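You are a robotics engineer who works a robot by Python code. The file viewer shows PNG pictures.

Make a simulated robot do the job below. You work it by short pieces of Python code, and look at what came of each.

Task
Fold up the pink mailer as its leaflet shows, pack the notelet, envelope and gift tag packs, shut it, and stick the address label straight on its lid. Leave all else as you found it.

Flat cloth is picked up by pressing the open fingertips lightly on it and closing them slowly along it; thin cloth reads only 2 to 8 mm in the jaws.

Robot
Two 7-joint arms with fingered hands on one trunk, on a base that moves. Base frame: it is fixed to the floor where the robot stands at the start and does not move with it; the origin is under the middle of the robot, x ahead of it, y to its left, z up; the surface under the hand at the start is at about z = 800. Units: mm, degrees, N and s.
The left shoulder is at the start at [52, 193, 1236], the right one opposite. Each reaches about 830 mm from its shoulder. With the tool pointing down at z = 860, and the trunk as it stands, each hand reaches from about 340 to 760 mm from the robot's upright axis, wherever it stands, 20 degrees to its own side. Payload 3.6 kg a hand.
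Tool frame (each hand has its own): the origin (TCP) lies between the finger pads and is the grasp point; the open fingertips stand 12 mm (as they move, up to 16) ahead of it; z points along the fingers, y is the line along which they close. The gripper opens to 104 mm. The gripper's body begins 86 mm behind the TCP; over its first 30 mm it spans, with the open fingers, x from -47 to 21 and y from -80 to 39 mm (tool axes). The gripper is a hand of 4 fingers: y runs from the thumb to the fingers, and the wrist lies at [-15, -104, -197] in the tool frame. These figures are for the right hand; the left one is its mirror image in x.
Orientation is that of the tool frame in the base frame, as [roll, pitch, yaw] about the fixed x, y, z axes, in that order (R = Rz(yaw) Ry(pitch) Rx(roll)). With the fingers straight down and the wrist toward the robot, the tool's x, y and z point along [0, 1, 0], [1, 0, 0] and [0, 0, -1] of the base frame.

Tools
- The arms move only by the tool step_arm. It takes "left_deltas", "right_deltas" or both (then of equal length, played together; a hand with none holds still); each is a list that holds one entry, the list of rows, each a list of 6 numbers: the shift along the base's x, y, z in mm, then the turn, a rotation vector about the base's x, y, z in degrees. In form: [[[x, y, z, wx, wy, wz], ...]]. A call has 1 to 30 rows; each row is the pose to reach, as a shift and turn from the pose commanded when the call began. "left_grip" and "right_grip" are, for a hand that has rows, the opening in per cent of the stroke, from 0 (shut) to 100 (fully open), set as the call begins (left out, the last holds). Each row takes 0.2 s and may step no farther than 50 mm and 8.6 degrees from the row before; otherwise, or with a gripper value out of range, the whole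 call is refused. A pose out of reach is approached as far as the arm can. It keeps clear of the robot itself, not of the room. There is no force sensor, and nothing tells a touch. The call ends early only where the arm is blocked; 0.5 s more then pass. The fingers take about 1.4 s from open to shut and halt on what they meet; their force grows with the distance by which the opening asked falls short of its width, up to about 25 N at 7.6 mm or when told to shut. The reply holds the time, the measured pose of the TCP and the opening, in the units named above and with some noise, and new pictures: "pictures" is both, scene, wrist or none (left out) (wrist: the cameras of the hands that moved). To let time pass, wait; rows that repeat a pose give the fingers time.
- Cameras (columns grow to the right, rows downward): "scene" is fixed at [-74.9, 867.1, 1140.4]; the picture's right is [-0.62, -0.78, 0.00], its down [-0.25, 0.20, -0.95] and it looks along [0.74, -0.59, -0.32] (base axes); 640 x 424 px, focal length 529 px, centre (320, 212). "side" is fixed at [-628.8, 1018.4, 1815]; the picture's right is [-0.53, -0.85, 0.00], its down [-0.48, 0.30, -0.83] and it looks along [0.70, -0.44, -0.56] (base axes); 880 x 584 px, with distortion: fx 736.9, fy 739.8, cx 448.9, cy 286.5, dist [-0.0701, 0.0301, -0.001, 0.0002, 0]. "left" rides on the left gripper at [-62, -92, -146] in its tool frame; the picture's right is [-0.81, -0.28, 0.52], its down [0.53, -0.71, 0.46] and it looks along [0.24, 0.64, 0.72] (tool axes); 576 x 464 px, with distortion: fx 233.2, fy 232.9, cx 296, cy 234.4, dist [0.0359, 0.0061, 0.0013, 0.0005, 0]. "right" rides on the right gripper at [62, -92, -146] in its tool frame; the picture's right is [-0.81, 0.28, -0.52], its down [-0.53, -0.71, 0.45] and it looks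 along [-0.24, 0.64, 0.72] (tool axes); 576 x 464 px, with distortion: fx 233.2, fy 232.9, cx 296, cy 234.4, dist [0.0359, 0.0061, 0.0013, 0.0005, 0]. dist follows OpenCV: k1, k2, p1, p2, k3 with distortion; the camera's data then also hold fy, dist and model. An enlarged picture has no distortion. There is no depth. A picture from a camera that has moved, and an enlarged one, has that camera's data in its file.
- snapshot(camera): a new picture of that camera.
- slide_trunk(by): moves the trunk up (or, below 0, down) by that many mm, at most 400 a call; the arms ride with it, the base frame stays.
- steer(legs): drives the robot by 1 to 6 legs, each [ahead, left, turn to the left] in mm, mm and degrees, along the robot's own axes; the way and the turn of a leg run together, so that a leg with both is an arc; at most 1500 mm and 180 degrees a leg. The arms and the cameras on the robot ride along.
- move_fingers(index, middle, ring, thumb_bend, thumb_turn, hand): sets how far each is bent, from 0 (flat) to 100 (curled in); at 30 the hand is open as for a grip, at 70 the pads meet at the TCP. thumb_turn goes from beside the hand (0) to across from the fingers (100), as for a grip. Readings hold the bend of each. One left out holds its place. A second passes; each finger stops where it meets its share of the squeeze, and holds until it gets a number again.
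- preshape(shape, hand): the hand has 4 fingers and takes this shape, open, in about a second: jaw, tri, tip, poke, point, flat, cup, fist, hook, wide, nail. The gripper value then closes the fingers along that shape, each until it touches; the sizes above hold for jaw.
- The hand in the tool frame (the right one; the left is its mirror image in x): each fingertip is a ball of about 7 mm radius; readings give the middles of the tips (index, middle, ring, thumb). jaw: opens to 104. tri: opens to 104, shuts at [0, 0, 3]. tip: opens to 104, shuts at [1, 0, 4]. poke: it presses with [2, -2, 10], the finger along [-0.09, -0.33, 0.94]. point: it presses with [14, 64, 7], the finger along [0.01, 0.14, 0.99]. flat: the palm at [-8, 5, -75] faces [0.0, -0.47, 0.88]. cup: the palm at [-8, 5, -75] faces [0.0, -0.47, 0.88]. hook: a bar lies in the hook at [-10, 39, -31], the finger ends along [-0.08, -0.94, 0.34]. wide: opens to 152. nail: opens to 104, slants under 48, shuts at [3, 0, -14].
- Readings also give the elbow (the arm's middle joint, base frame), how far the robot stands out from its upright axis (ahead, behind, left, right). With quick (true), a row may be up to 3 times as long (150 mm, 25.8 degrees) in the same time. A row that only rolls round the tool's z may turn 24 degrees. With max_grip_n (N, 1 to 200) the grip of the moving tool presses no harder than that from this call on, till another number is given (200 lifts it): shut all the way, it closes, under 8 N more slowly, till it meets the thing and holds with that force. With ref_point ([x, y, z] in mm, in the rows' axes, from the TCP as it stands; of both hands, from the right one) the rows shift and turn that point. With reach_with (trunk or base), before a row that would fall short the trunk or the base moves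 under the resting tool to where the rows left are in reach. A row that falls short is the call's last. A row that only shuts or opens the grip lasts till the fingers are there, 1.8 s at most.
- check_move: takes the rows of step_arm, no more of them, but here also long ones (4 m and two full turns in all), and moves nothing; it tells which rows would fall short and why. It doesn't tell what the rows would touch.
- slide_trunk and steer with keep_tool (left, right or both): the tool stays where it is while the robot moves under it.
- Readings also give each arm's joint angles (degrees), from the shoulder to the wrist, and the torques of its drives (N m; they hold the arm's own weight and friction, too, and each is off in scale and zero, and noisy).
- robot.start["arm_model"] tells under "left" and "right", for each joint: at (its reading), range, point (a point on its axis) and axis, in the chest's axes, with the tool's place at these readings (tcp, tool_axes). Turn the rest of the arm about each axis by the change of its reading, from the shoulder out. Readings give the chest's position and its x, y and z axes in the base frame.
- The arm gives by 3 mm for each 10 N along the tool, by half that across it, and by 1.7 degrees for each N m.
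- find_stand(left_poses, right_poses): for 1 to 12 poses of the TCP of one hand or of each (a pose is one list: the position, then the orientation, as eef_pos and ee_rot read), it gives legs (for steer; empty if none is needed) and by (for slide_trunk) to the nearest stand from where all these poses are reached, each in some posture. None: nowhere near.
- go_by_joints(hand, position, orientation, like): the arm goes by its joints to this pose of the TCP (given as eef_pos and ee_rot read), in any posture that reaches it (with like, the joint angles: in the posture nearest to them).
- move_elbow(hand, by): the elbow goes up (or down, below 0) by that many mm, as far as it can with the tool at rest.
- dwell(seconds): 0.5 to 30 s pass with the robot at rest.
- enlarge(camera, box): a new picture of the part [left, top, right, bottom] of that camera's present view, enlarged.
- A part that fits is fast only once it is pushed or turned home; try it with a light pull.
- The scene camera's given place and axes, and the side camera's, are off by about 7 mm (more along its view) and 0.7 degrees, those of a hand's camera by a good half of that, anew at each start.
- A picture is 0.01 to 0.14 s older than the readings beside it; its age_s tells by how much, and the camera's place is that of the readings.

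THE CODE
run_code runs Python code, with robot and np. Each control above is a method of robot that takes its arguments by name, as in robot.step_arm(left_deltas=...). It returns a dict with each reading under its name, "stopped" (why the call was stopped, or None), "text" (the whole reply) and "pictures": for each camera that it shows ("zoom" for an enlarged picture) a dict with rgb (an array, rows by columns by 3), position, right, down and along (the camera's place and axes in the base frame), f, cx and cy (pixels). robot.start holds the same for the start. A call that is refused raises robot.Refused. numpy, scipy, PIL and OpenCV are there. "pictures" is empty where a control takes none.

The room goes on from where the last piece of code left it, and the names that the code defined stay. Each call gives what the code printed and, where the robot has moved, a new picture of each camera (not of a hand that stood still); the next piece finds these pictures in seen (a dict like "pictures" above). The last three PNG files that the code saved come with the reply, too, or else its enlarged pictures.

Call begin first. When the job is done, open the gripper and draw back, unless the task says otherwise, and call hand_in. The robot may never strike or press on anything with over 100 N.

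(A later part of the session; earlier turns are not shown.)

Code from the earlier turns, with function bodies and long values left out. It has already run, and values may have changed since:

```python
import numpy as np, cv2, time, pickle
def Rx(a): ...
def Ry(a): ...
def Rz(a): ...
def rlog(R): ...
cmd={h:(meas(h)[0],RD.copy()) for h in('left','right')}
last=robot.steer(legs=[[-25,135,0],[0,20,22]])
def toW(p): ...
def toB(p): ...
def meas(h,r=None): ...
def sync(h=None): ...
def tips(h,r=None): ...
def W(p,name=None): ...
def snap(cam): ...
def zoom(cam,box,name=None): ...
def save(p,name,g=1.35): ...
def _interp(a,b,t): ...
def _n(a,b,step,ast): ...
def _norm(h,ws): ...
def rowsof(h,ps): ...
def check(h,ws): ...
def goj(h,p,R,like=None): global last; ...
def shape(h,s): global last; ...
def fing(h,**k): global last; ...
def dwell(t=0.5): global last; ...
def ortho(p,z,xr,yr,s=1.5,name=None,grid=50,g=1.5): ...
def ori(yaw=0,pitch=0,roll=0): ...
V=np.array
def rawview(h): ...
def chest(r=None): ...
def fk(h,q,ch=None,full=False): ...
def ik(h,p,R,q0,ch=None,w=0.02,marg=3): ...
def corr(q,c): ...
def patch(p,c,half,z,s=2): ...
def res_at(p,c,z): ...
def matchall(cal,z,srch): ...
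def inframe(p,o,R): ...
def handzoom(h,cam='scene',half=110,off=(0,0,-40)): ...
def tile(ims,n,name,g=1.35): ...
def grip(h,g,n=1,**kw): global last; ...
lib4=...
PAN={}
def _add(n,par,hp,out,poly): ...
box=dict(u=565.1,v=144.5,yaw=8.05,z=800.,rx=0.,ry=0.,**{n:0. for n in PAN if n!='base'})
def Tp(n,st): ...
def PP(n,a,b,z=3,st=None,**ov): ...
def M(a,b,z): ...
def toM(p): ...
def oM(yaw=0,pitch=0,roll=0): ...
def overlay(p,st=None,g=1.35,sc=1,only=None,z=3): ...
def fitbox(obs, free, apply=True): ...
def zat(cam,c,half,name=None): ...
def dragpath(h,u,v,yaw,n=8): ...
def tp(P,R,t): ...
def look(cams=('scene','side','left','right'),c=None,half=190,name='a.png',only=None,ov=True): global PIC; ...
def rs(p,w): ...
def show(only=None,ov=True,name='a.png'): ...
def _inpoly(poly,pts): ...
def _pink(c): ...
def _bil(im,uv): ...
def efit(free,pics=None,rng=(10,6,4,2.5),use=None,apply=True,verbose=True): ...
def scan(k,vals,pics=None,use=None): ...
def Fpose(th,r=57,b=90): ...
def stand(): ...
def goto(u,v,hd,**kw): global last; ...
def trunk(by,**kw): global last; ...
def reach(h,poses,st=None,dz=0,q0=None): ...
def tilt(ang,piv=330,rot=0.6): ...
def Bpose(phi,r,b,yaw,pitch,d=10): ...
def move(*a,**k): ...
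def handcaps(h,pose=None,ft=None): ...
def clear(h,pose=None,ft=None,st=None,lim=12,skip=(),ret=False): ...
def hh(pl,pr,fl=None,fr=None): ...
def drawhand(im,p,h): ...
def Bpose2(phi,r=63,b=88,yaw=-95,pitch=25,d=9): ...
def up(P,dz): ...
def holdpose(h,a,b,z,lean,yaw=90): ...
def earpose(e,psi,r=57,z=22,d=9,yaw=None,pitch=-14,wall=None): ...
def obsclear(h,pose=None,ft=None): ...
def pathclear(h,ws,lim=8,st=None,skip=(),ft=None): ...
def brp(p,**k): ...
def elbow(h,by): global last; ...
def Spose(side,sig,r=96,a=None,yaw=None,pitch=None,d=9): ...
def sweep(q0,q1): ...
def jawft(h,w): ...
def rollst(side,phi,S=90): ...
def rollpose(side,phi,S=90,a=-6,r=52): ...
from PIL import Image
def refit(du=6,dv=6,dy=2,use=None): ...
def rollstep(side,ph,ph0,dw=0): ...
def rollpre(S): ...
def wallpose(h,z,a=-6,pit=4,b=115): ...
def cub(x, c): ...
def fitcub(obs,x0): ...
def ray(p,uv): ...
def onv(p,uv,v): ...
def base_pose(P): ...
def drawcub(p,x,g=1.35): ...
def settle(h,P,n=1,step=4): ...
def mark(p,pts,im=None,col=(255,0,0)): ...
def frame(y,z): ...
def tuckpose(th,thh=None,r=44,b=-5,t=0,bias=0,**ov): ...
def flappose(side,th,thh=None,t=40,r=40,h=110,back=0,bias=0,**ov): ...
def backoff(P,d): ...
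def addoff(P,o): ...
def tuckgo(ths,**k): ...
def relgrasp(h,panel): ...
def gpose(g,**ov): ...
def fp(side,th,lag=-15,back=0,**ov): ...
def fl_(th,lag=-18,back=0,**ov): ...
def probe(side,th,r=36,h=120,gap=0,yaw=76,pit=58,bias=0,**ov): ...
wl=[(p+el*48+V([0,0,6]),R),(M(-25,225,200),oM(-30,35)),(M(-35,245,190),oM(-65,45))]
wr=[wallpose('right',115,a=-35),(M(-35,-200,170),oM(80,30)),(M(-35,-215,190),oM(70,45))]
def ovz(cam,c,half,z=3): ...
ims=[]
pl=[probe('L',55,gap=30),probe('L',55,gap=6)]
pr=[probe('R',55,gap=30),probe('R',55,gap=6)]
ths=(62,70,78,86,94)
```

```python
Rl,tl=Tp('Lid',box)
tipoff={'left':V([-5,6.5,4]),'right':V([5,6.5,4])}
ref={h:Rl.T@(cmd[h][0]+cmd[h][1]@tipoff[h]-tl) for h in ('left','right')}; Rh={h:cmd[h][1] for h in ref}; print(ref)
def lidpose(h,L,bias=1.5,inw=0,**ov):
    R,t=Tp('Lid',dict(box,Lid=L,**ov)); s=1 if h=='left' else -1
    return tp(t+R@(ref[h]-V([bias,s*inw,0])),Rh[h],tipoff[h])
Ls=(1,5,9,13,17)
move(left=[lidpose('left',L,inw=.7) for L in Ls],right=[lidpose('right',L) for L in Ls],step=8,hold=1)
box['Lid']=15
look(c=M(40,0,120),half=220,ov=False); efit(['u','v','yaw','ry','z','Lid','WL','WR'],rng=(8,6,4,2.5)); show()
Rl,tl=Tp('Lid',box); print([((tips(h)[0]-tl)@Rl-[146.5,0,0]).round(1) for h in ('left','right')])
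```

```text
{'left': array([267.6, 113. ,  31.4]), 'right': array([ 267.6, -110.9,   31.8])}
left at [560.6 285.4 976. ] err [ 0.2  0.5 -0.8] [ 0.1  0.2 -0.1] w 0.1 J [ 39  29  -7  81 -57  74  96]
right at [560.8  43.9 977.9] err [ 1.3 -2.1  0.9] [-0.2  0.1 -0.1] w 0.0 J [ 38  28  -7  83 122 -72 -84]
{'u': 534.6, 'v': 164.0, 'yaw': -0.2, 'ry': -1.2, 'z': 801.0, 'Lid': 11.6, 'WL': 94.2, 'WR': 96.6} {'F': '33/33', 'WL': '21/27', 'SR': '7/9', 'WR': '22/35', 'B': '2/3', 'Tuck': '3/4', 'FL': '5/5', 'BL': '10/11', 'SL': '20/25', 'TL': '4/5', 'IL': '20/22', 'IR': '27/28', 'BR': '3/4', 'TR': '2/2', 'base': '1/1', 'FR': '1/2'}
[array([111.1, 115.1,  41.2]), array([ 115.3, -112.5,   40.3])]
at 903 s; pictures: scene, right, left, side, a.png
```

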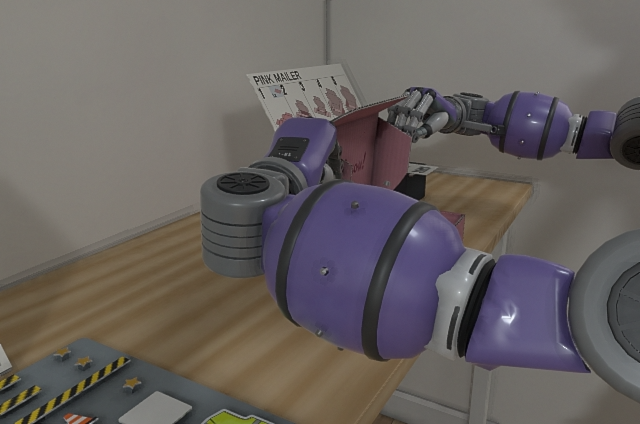

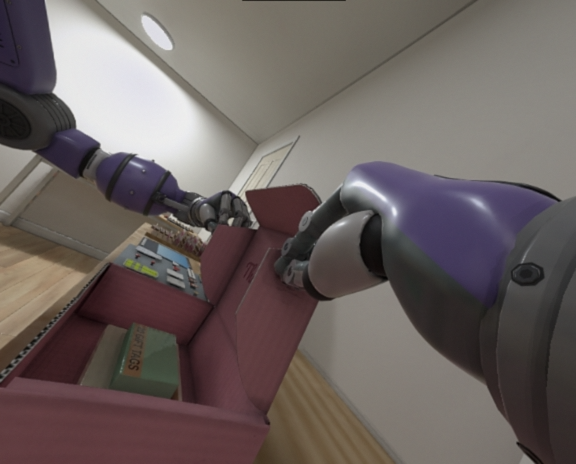

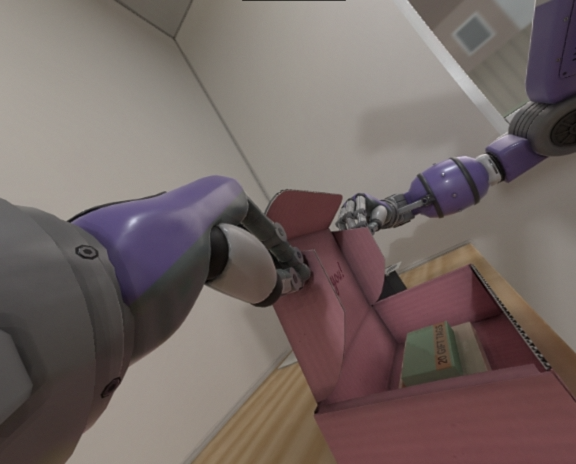

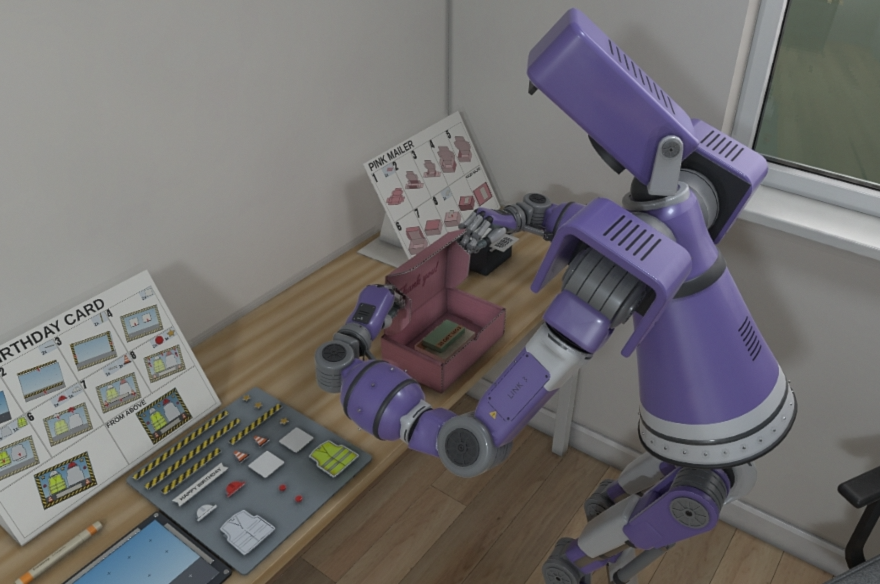

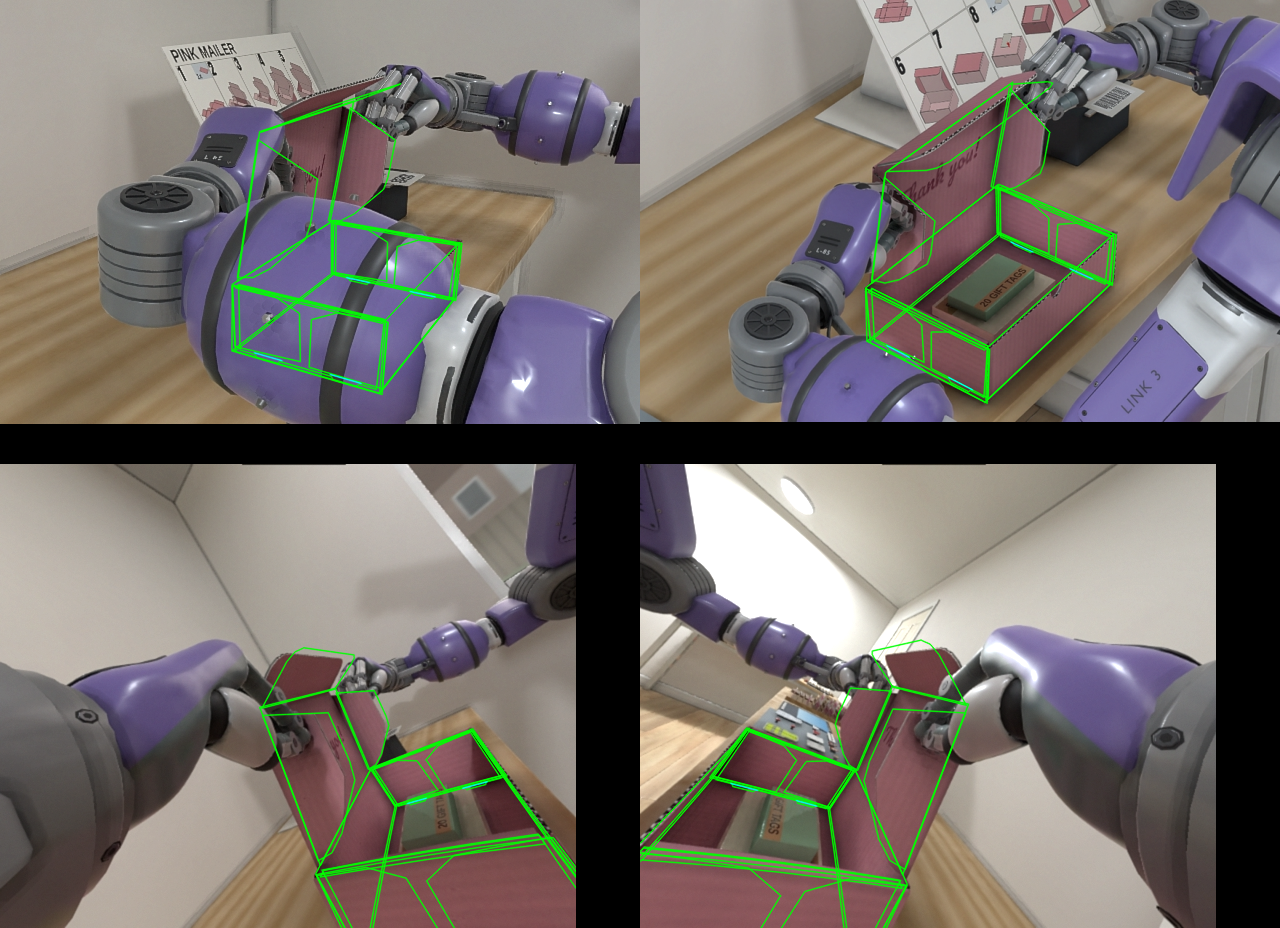

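```python
box.update(ry=-0.1,z=800.1,WL=92,WR=94)
scan('Lid',np.arange(-2,16,2),use=['Lid','Tuck','WL','WR'])
efit(['u','v','yaw','Lid','WL','WR'],rng=(4,2.5)); efit(['u','v','yaw','ry','z','B','Lid','WL','WR','Tuck'],rng=(3,2.5),apply=False); show()
Rl,tl=Tp('Lid',box); print([((tips(h)-tl)@Rl-[146.5,0,0]).round(1) for h in ('left','right')])
```

```text
Lid [(145, 7.6), (140, 7.8), (122, 7.4), (104, 8.5)]
{'u': 532.4, 'v': 165.2, 'yaw': -0.2, 'Lid': 6.9, 'WL': 93.4, 'WR': 90.4} {'F': '33/33', 'Lid': '3/4', 'WL': '28/52', 'SR': '3/8', 'WR': '45/68', 'base': '8/9', 'Tuck': '85/96', 'FL': '5/5', 'BL': '0/3', 'SL': '15/23', 'TL': '2/5', 'IL': '2/11', 'BR': '5/5', 'TR': '1/2', 'IR': '18/27', 'B': '2/2', 'FR': '1/3'}
{'u': 532.5, 'v': 165.3, 'yaw': -0.1, 'ry': -0.1, 'z': 800.2, 'B': 91.2, 'Lid': 0.5, 'WL': 92.1, 'WR': 89.1, 'Tuck': 60.1} {'F': '33/33', 'Lid': '2/4', 'WL': '40/56', 'SR': '3/5', 'WR': '53/70', 'base': '8/9', 'B': '0/1', 'Tuck': '88/104', 'FL': '4/4', 'BL': '1/2', 'SL': '16/20', 'TL': '2/4', 'IL': '4/13', 'IR': '17/26', 'FR': '1/4'}
[array([[108.8, 113.8,  51.5],
       [107.3, 118.5,  35.5],
       [108.7, 124.2,  18.8],
       [107.6, 120.4,  45.2]]), array([[ 113.1, -113.7,   51.2],
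       [ 108.3, -120.4,   36.1],
       [ 110.1, -126.2,   18.5],
       [ 110.6, -119.7,   45.9]])]
at 903 s; pictures: a.png
```

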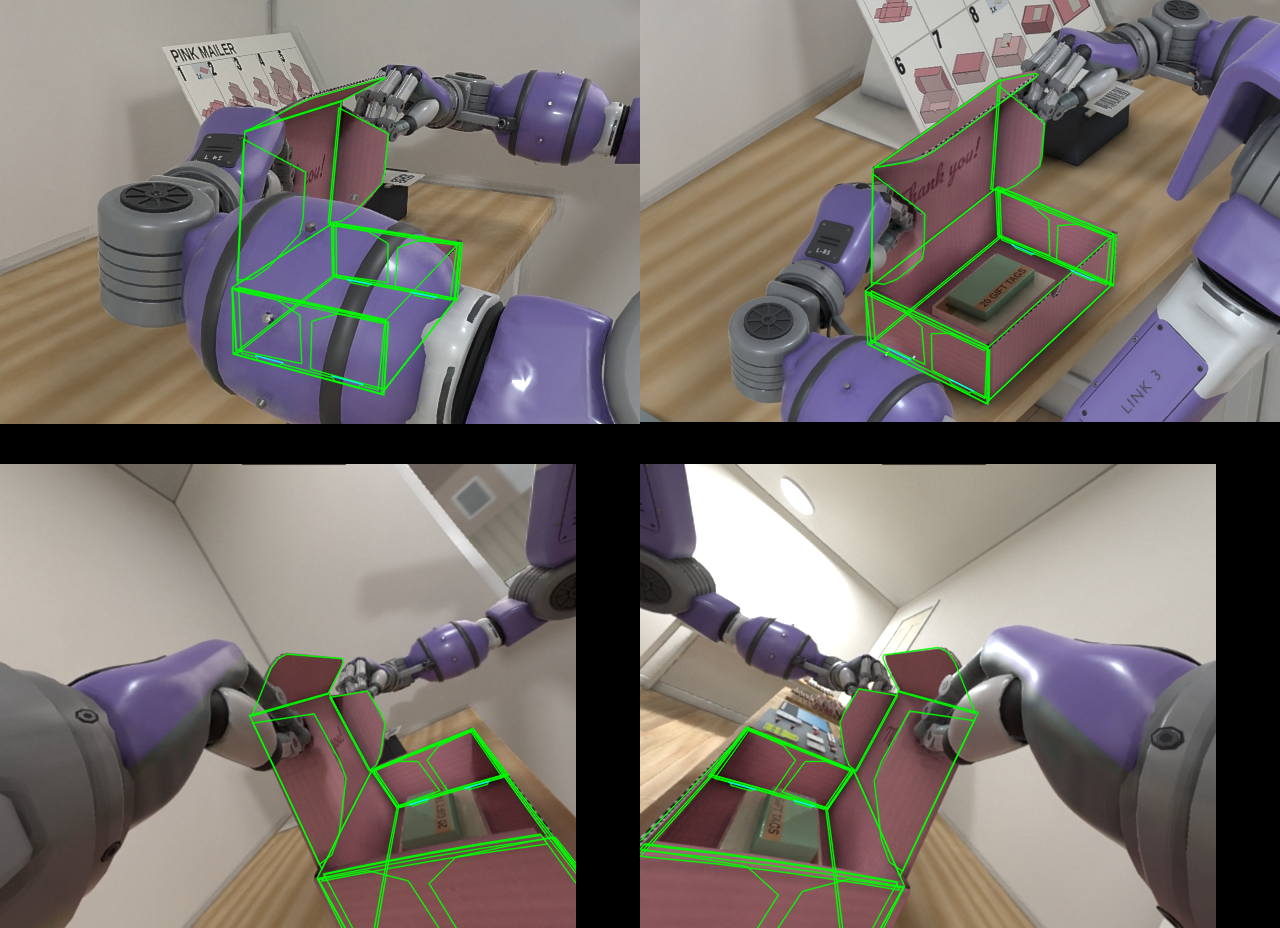

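```python
move(left=[addoff(cmd['left'],V([10,22,0])),addoff(cmd['left'],V([10,70,0]))],right=[addoff(cmd['right'],V([10,-22,0])),addoff(cmd['right'],V([10,-70,0]))],step=8)
grip('left',58,1); grip('right',58,2)
box.update(WL=60,WR=62,B=90,Lid=0)
look(c=M(40,0,120),half=220,ov=False); efit(['u','v','yaw','Lid','WL','WR','Tuck'],rng=(8,6,4,2.5)); efit(['u','v','yaw','B','Lid','WL','WR','Tuck'],rng=(3,2.5)); show()
def combo(h,th,tk,r=42,out=0,lift=0,pit=66,**ov):
    s=1 if h=='left' else -1; k='W'+('L' if s>0 else 'R'); st=dict(box,**{k:th},Tuck=tk,**ov)
    Rl,tl=Tp('Lid',st); ft=V(last[h+'_fingertips'],float)
    p=np.radians(pit); R=Rl@frame([np.sin(p),-s*np.cos(p),0],[-np.cos(p),-s*np.sin(p),0])
    T=PP(k,146.5+112,s*(106+r),-7,st); P=T-R@ft[3]
    Rt,tt=Tp('Tuck',st); n=-Rt[:,2]; d=((P+R@ft[0]-tt)@n-7)/(Rl[:,0]@n)
    return (P-Rl[:,0]*(d-lift)+Rl[:,1]*s*out,R)
for th,tk,L in [(60,60,0),(94,60,0),(94,67,28),(94,71,45),(94,73,55)]:
    st=dict(box,WR=th,WL=th,Tuck=tk,Lid=L); P=combo('right',th,tk,Lid=L); Rl,tl=Tp('Lid',st)
    print(th,tk,L,clear('right',P,st=st,lim=12),obsclear('right',P),((P[0]+P[1]@V(last['right_fingertips'][3])-tl)@Rl-[146.5,0,0]).round(0))
for h in ('left','right'): print(check(h,[combo(h,60,60,out=35,lift=8),combo(h,94,60),combo(h,94,67,Lid=28),combo(h,94,73,Lid=55)]))
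```

```text
left at [570.9 354.9 974.3] err [ 0.4 -0.  -2.5] [0.2 0.1 0. ] w 0.1 J [ 43  33  -5  70 -53  83  92]
right at [572.1 -24.3 979. ] err [ 2.6 -0.3  2. ] [-0.2  0.1 -0.2] w 0.0 J [ 43  33  -5  71 127 -82 -87]
left grip 58 w 58.7 [47.0, 47.0, 47.0, 48.0, 100.0] [[-6.5, 37.5, 3.5], [11.1, 36.8, 4.3], [27.9, 37.1, 0.6], [-0.5, -37.8, 3.6]]
right grip 58 w 59.3 [46.0, 47.0, 47.0, 48.0, 100.0] [[6.3, 36.7, 3.8], [-11.1, 36.9, 4.1], [-26.9, 37.9, 0.0], [-0.4, -38.6, 3.2]]
{'u': 532.7, 'v': 164.7, 'yaw': -0.0, 'Lid': -2.4, 'WL': 67.1, 'WR': 70.9, 'Tuck': 59.6} {'F': '41/42', 'Lid': '2/4', 'WL': '68/79', 'SR': '20/27', 'IR': '27/27', 'WR': '60/98', 'base': '9/10', 'B': '0/4', 'FL': '4/6', 'BL': '2/4', 'SL': '21/31', 'TL': '2/5', 'IL': '16/17', 'BR': '1/1', 'Tuck': '72/72', 'TR': '1/2', 'FR': '1/2'}
{'u': 532.8, 'v': 164.8, 'yaw': -0.1, 'B': 91.9, 'Lid': -5.2, 'WL': 66.3, 'WR': 69.7, 'Tuck': 60.2} {'F': '40/41', 'Lid': '3/4', 'WL': '71/76', 'SR': '16/27', 'IR': '27/27', 'WR': '71/86', 'base': '9/10', 'FL': '3/3', 'BL': '3/5', 'SL': '27/32', 'TL': '2/4', 'IL': '16/17', 'BR': '1/1', 'B': '0/1', 'Tuck': '70/70', 'TR': '1/2', 'FR': '1/3'}
60 60 0 Tuck-i3:0 WR-t3:0 Tuck-m3:9 disp-wrist:90 label-wrist:84 [ 113. -134.   34.]
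94 60 0 WR-t3:-1 Tuck-i3:0 Tuck-i2:5 Tuck-m3:9 disp-wrist:98 label-wrist:90 [ 119. -112.   44.]
94 67 28 WR-t3:-1 Tuck-i3:0 Tuck-i2:5 Tuck-m3:7 disp-wrist:92 label-wrist:71 [ 111. -112.   44.]
94 71 45 Tuck-i3:0 WR-t3:0 Tuck-i2:5 Tuck-m3:6 disp-wrist:88 label-wrist:62 [ 107. -112.   44.]
94 73 55 WR-t3:-1 Tuck-i3:0 Tuck-m3:5 Tuck-i2:5 disp-wrist:87 label-wrist:58 [ 105. -112.   44.]
every row is in reach
left fingertips at the last pose, as now bent (base frame): [[311.0, 394.0, 925.0], [319.0, 397.0, 939.0], [325.0, 404.0, 954.0], [354.0, 446.0, 893.0]]
every row is in reach
right fingertips at the last pose, as now bent (base frame): [[371.0, 243.0, 926.0], [380.0, 246.0, 940.0], [387.0, 246.0, 955.0], [439.0, 236.0, 894.0]]
at 908 s; pictures: scene, right, left, side, a.png
```

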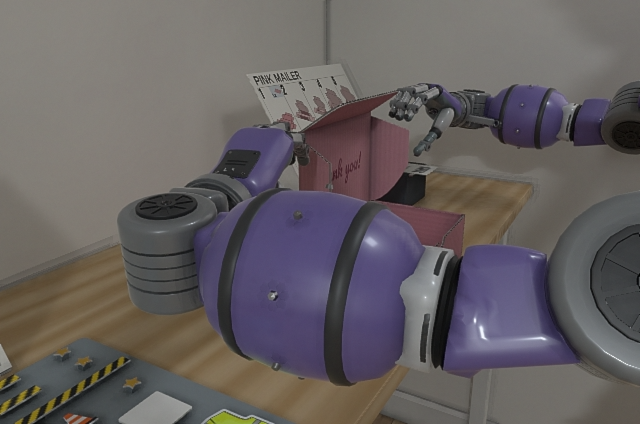

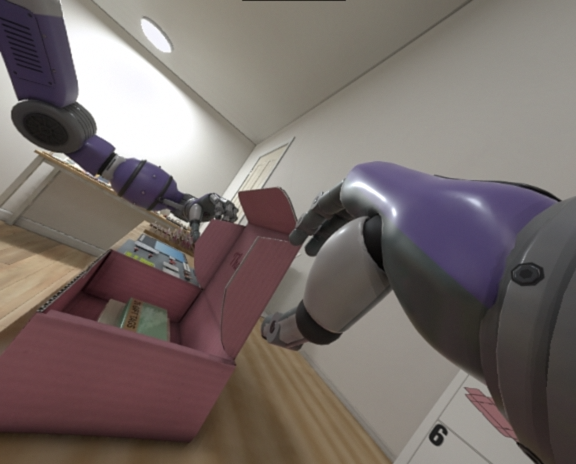

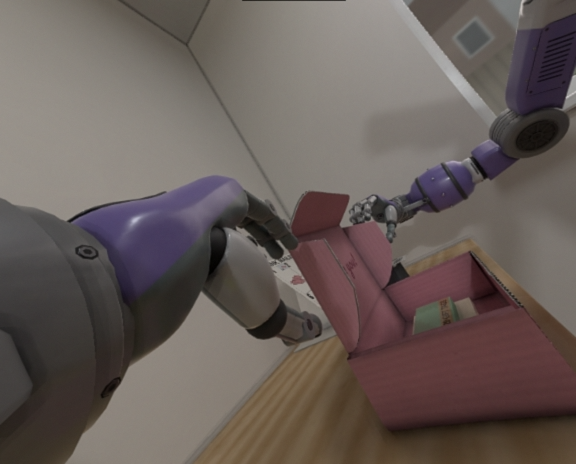

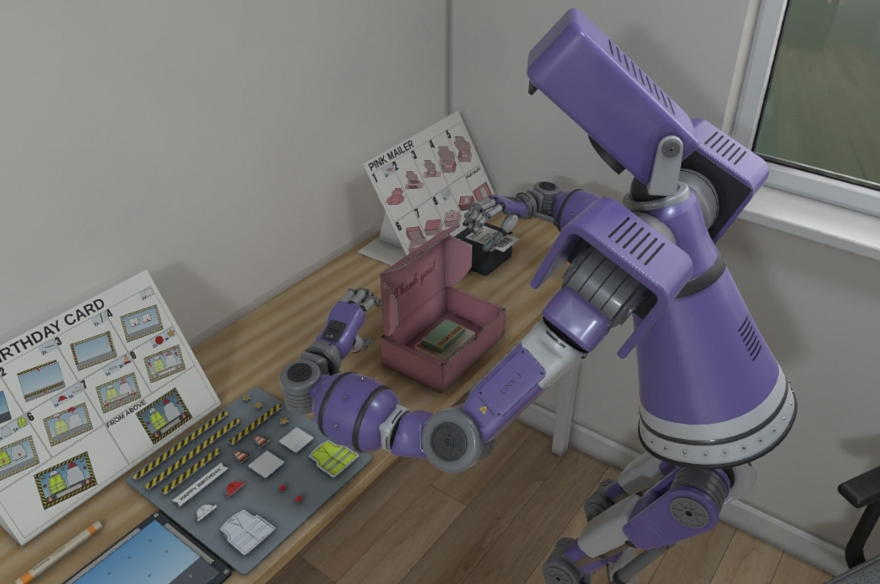

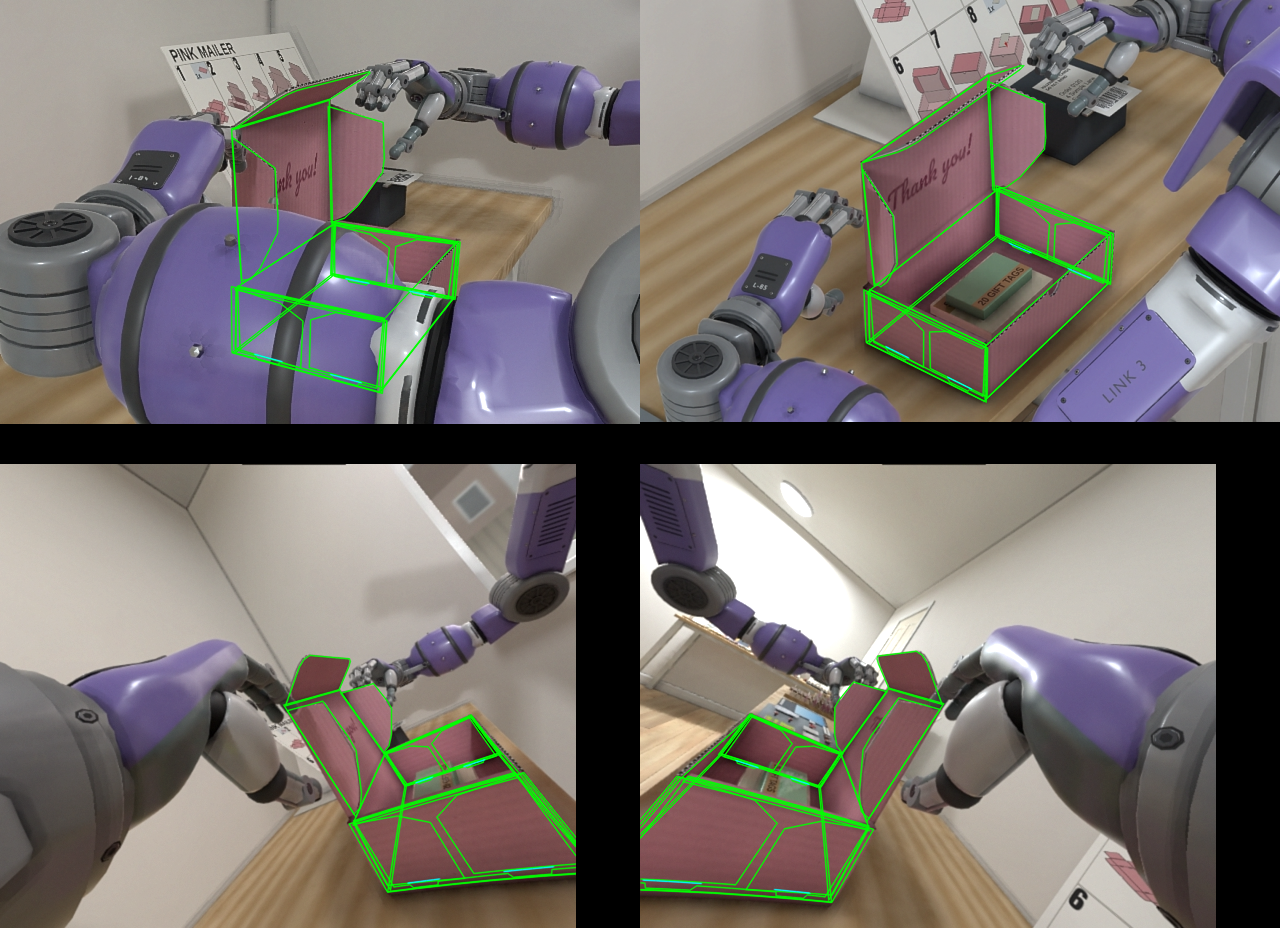

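```python
box.update(B=91,Lid=-4.2)
def both(f): return dict(left=f('left'),right=f('right'))
def cpath(h): return [combo(h,64,60,out=40,lift=10),combo(h,64,60,out=8,lift=8)]
print(pathclear('left',cpath('left'),10),pathclear('right',cpath('right'),10))
move(**both(cpath),step=16)
move(**both(lambda h:[combo(h,t,60,lift=l) for t,l in [(68,6),(76,4),(84,3),(90,2),(95,1)]]),step=4,hold=1)
box.update(WL=92,WR=92)
look(c=M(40,0,120),half=220,ov=False); efit(['u','v','yaw','Lid','WL','WR','Tuck'],rng=(6,4,2.5)); show()
def tipsrel():
    Rl,tl=Tp('Lid',box); Rt,tt=Tp('Tuck',box)
    for h in ('left','right'): print(h,'thumb',((tips(h)[3]-tl)@Rl-[146.5,0,0]).round(1),'index',((tips(h)[0]-tt)@Rt-[296,0,0]).round(1))
tipsrel()
```

```text
('WL-t3:8 Tuck-i3:9', {'disp': 437, 'label': 455}) ('Tuck-i3:9', {'disp': 96, 'label': 82})
left at [ 585.8  291.7 1028.3] err [ 2.7 -1.4 -2.4] [ 0.2 -0.1  0.2] w 59.0 J [ 57  25 -11  59 -50  92  97]
right at [ 585.2   38.4 1033.5] err [3.2 0.6 1.1] [ 0.1 -0.1 -0.3] w 59.3 J [ 56  25 -10  61 129 -91 -82]
left at [ 575.8  263.5 1029.2] err [ 1.3 -0.3  0.1] [ 0.3 -0.1  0.1] w 60.7 J [ 54  24 -12  66 -51  88  99]
right at [ 573.4   65.6 1032.2] err [-0.  -1.5  1.4] [-0.2  0.  -0.2] w 60.6 J [ 53  24 -12  68 129 -86 -81]
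{'u': 531.8, 'v': 164.3, 'yaw': -0.3, 'Lid': -2.9, 'WL': 94.0, 'WR': 93.6, 'Tuck': 60.1} {'Lid': '2/3', 'SL': '9/10', 'WR': '39/56', 'base': '11/11', 'F': '29/35', 'B': '1/1', 'Tuck': '56/79', 'FL': '3/3', 'BL': '0/1', 'TL': '1/3', 'IL': '1/3', 'WL': '28/38', 'SR': '2/3', 'IR': '25/26'}
left thumb [120.7 111.3  39.5] index [ 56.6  80.4 -12.1]
right thumb [ 122.7 -111.7   39.8] index [ 58.5 -80.3 -13. ]
at 913 s; pictures: scene, right, left, side, a.png
```

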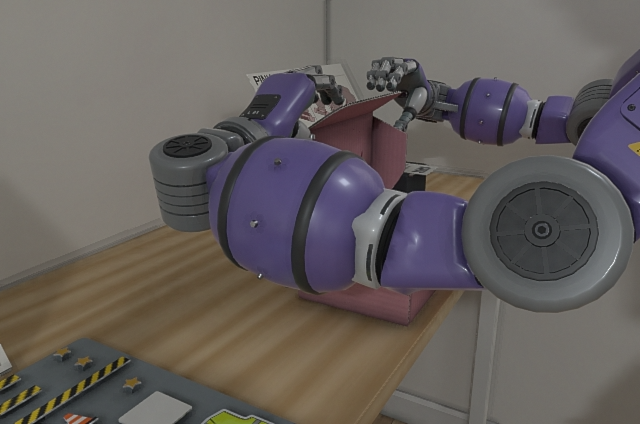

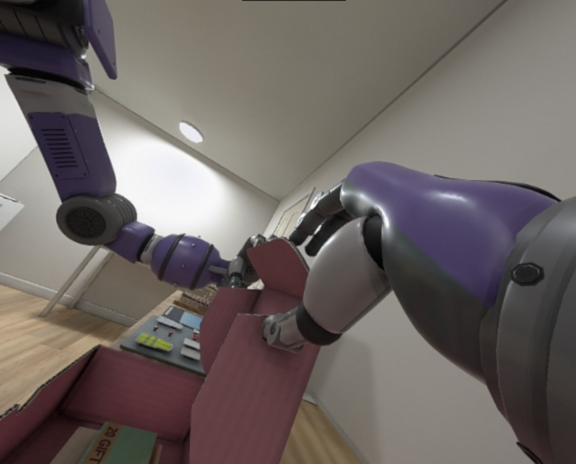

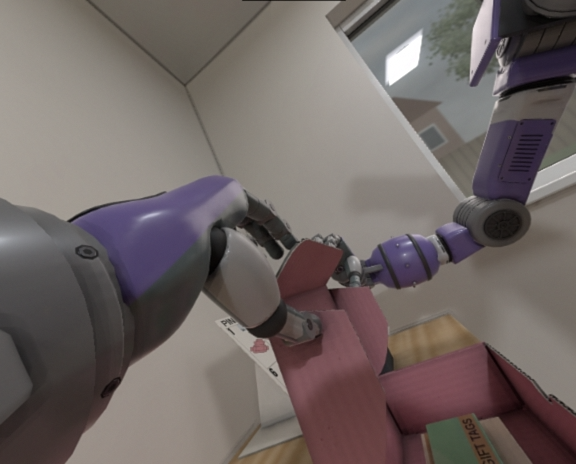

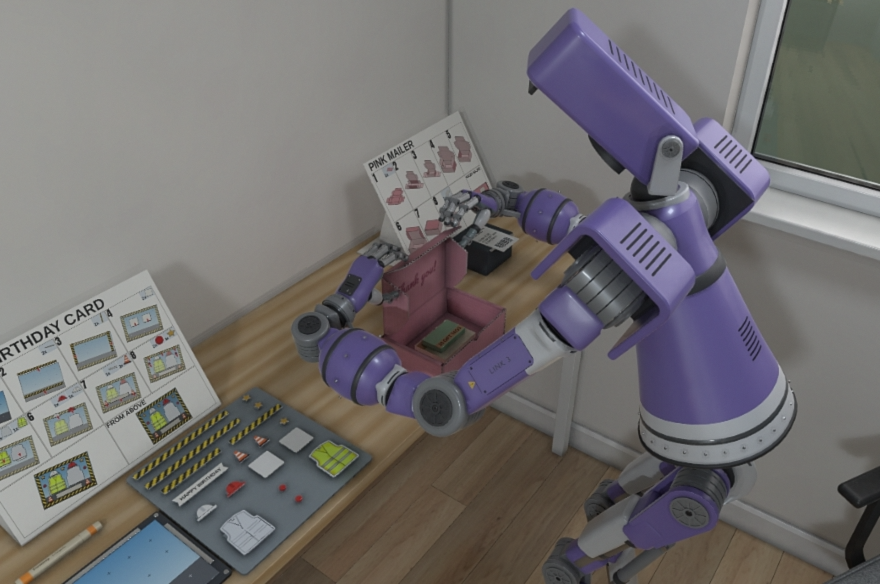

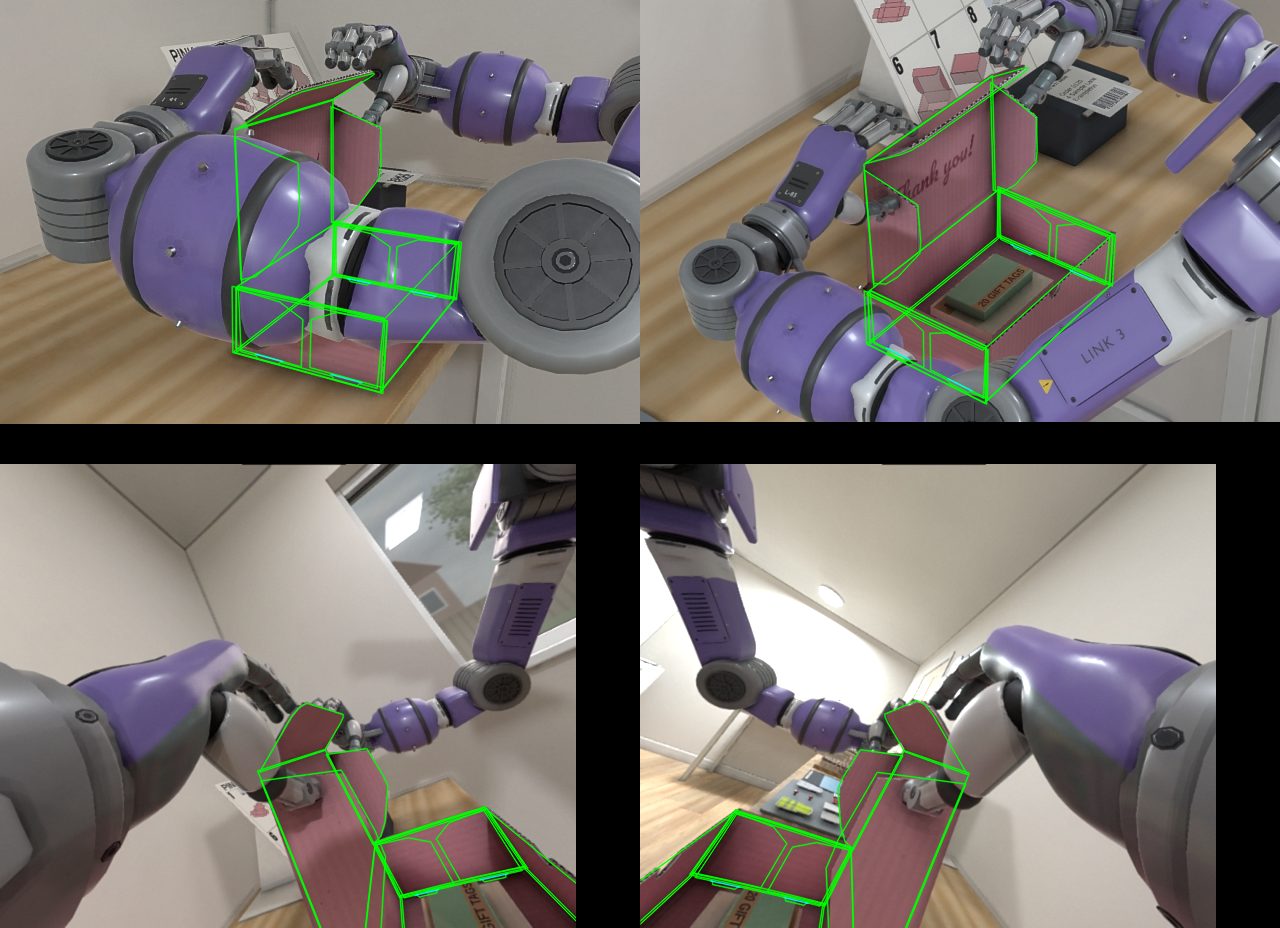

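```python
def closego(seq,r=37,th=94):
    move(**both(lambda h:[combo(h,th,tk,r=r,Lid=L) for L,tk in seq]),step=7,ast=4,hold=1)
    box.update(Lid=seq[-1][0],Tuck=seq[-1][1])
closego([(-3,63),(0,66),(5,68),(10,70),(15,71),(20,72)])
look(c=M(20,0,110),half=220,ov=False); scan('Lid',box['Lid']+np.arange(-8,9,4),use=['Lid','WL','WR']); efit(['u','v','yaw','Lid','WL','WR','Tuck'],rng=(6,4,2.5)); show(); tipsrel()
```

```text
left at [524.5 266.2 989.9] err [1.8 1.7 1.3] [-0.2  0.3  0.1] w 60.2 J [ 43  23  -7  75 -53  93  75]
right at [520.4  64.6 992.7] err [ 0.1 -1.   3.1] [ 0.1 -0.  -0.2] w 50.8 J [  42   24   -6   77  127  -92 -105]
Lid [(86, 18.9), (76, 19.1), (38, 22.9), (24, 28.8)]
{'u': 532.2, 'v': 164.7, 'yaw': -0.4, 'Lid': 19.0, 'WL': 92.2, 'WR': 94.7, 'Tuck': 71.1} {'F': '40/40', 'Tuck': '74/97', 'WL': '38/58', 'SR': '8/9', 'WR': '50/73', 'base': '7/8', 'FL': '4/5', 'BL': '0/1', 'SL': '14/15', 'TL': '2/2', 'IL': '16/17', 'IR': '12/13', 'Lid': '2/2', 'FR': '2/3', 'TR': '1/1'}
left thumb [103.1 113.7  38.5] index [49.6 82.7 -6. ]
right thumb [ 111.5 -111.2   40.4] index [ 51.3 -82.9  -6.3]
at 915 s; pictures: scene, right, left, side, a.png
```

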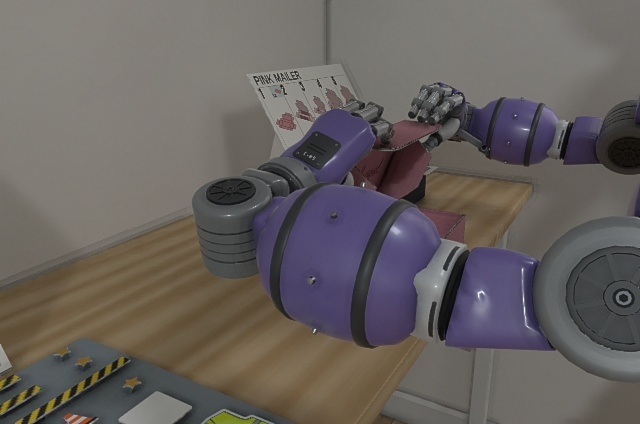

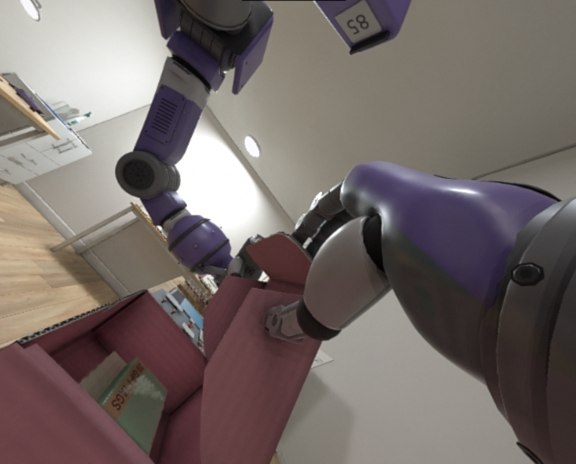

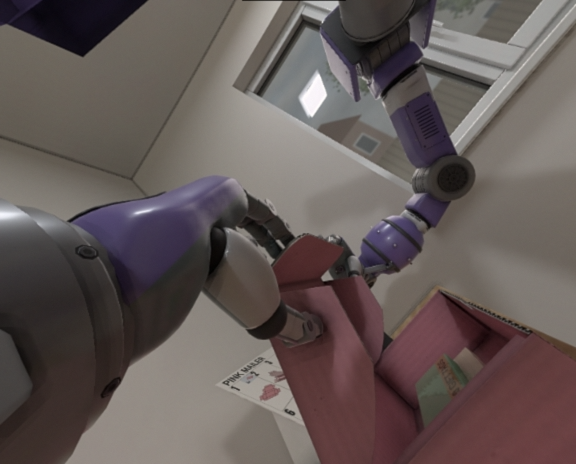

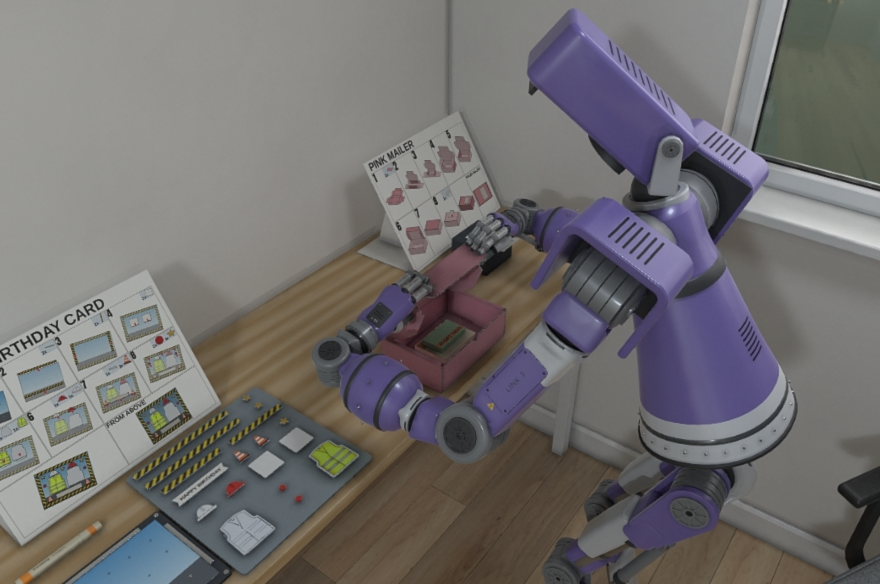

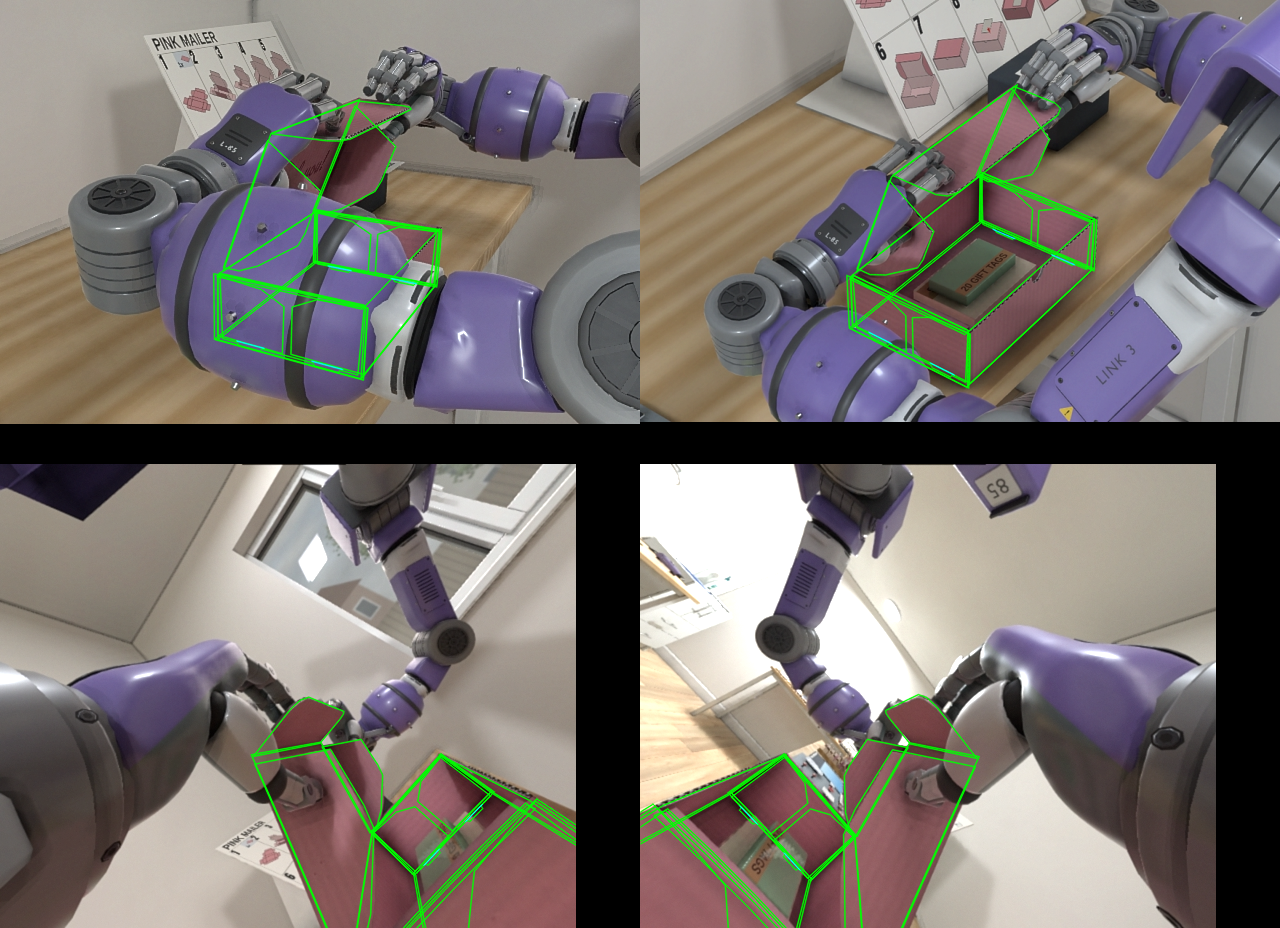

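```python
import inspect
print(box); 
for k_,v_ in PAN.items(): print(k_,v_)
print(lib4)
look(c=M(20,0,110),half=220,ov=True); tipsrel()
```

```text
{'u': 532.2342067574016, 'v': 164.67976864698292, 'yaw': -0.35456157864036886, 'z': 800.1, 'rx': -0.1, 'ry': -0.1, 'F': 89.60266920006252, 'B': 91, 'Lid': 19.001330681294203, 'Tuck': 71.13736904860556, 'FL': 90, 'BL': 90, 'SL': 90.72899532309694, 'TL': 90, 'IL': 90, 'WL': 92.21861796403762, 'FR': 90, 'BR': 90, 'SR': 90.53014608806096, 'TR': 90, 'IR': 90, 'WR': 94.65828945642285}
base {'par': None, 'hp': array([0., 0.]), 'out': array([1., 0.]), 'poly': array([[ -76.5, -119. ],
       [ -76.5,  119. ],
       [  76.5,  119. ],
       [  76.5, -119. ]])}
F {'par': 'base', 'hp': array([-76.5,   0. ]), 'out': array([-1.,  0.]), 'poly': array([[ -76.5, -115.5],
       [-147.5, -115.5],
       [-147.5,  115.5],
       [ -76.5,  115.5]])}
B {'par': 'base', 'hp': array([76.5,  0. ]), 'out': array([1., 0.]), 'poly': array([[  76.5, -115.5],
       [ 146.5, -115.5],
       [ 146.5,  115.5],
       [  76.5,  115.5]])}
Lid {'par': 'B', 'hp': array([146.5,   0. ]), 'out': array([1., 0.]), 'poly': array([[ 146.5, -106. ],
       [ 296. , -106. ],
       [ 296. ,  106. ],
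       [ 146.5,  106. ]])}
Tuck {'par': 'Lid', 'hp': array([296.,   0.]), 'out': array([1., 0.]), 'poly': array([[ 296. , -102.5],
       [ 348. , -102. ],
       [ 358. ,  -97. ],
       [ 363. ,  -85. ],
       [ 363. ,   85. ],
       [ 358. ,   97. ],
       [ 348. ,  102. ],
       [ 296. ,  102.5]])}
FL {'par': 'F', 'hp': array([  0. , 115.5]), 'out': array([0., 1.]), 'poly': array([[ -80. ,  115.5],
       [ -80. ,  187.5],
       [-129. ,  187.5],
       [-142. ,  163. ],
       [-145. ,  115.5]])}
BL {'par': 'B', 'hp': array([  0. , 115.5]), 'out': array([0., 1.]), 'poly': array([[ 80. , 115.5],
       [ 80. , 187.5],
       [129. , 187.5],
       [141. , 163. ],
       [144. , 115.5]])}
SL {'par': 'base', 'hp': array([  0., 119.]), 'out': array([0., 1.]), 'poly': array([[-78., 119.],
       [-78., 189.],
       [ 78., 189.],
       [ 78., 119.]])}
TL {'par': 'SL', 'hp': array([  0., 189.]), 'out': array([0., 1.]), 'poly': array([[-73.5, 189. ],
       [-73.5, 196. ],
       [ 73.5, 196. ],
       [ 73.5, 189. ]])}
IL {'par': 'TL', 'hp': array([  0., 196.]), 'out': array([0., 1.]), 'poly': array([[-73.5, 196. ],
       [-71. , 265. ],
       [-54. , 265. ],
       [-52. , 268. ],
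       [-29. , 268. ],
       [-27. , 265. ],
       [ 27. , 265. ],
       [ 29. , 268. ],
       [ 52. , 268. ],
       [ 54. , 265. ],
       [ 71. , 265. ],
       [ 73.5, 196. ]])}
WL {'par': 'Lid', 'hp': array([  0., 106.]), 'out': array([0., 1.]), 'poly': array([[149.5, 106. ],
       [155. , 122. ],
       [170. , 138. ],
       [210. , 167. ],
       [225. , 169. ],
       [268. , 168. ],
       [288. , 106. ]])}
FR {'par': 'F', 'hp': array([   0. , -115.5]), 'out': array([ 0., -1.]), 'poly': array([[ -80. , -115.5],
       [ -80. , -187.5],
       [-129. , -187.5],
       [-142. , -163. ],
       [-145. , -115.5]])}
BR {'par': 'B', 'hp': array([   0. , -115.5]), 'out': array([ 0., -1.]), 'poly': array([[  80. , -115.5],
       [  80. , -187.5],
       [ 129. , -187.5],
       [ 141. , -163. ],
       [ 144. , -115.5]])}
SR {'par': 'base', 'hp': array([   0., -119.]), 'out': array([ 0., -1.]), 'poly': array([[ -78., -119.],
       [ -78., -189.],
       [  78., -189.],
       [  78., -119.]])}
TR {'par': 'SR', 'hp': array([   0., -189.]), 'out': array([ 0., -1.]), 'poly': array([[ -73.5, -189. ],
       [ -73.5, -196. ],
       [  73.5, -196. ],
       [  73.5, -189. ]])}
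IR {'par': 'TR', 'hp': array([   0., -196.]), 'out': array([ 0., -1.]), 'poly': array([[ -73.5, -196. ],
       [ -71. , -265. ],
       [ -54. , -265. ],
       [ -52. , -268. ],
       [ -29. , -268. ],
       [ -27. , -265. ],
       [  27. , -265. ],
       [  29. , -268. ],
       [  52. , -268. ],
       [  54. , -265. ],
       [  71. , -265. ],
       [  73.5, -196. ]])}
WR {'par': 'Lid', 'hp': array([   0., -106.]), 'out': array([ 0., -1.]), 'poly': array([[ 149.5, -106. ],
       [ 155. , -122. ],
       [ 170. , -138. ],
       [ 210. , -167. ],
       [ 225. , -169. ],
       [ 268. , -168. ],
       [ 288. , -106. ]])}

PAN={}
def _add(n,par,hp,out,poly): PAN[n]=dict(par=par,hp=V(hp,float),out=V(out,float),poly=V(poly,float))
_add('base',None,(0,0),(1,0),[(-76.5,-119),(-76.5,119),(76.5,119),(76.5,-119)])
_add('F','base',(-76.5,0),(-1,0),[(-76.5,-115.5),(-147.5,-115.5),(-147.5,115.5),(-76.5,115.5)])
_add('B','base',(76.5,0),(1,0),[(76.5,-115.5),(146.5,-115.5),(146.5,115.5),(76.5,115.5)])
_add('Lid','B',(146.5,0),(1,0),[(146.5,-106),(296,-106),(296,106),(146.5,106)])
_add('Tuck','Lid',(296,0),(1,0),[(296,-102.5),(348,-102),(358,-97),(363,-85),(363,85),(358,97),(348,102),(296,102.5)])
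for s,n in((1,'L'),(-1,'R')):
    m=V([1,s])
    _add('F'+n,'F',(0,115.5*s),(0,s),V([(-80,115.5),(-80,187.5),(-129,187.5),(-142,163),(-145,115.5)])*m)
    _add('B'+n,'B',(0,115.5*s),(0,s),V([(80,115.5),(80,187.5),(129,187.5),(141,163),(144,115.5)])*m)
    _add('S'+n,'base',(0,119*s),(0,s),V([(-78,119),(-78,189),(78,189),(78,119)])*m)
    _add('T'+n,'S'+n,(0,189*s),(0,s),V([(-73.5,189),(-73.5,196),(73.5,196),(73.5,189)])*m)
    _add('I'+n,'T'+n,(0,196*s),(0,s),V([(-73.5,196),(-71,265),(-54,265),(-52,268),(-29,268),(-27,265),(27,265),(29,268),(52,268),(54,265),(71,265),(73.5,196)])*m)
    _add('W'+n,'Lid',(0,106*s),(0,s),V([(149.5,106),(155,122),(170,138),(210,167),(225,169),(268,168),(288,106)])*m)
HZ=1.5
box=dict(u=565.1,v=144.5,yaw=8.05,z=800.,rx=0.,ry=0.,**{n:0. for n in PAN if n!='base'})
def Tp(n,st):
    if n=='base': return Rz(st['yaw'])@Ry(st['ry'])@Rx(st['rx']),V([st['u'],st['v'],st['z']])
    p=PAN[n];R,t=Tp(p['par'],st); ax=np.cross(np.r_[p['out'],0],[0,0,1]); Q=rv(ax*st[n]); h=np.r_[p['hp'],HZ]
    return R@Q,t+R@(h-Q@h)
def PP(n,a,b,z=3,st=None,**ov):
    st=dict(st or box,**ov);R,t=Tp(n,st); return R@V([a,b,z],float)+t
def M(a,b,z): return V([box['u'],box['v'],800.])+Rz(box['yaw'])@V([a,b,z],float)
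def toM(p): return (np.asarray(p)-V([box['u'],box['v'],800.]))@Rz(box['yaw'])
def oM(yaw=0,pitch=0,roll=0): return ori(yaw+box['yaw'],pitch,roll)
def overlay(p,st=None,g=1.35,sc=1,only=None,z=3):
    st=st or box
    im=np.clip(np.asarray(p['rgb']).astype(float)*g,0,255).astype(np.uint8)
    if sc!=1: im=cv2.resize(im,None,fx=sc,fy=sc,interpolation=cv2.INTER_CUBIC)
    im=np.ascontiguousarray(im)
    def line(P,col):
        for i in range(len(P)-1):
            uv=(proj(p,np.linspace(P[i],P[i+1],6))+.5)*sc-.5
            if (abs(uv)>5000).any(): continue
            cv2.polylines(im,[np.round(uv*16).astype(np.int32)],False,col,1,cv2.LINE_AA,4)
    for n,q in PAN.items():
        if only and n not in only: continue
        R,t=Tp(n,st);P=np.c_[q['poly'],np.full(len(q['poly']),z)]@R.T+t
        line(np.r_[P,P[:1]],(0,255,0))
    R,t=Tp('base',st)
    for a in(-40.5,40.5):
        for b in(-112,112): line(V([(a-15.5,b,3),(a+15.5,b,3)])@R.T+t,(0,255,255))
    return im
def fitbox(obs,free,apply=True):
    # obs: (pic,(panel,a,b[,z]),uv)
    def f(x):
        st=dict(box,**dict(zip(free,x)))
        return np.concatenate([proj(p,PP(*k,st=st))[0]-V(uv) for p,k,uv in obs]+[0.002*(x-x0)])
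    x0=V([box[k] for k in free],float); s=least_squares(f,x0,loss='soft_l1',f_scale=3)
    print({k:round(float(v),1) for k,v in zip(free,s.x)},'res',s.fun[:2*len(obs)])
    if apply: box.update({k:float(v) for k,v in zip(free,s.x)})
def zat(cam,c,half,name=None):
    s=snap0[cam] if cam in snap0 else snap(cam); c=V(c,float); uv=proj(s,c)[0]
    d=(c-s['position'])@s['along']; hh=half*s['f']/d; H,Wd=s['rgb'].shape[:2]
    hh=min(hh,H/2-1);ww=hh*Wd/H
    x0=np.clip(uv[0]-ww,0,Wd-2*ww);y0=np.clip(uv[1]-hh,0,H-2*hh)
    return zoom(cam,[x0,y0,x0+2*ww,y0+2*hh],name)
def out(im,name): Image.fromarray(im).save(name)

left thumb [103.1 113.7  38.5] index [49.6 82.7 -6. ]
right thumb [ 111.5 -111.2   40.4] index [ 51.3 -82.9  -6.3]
at 915 s; pictures: a.png
```

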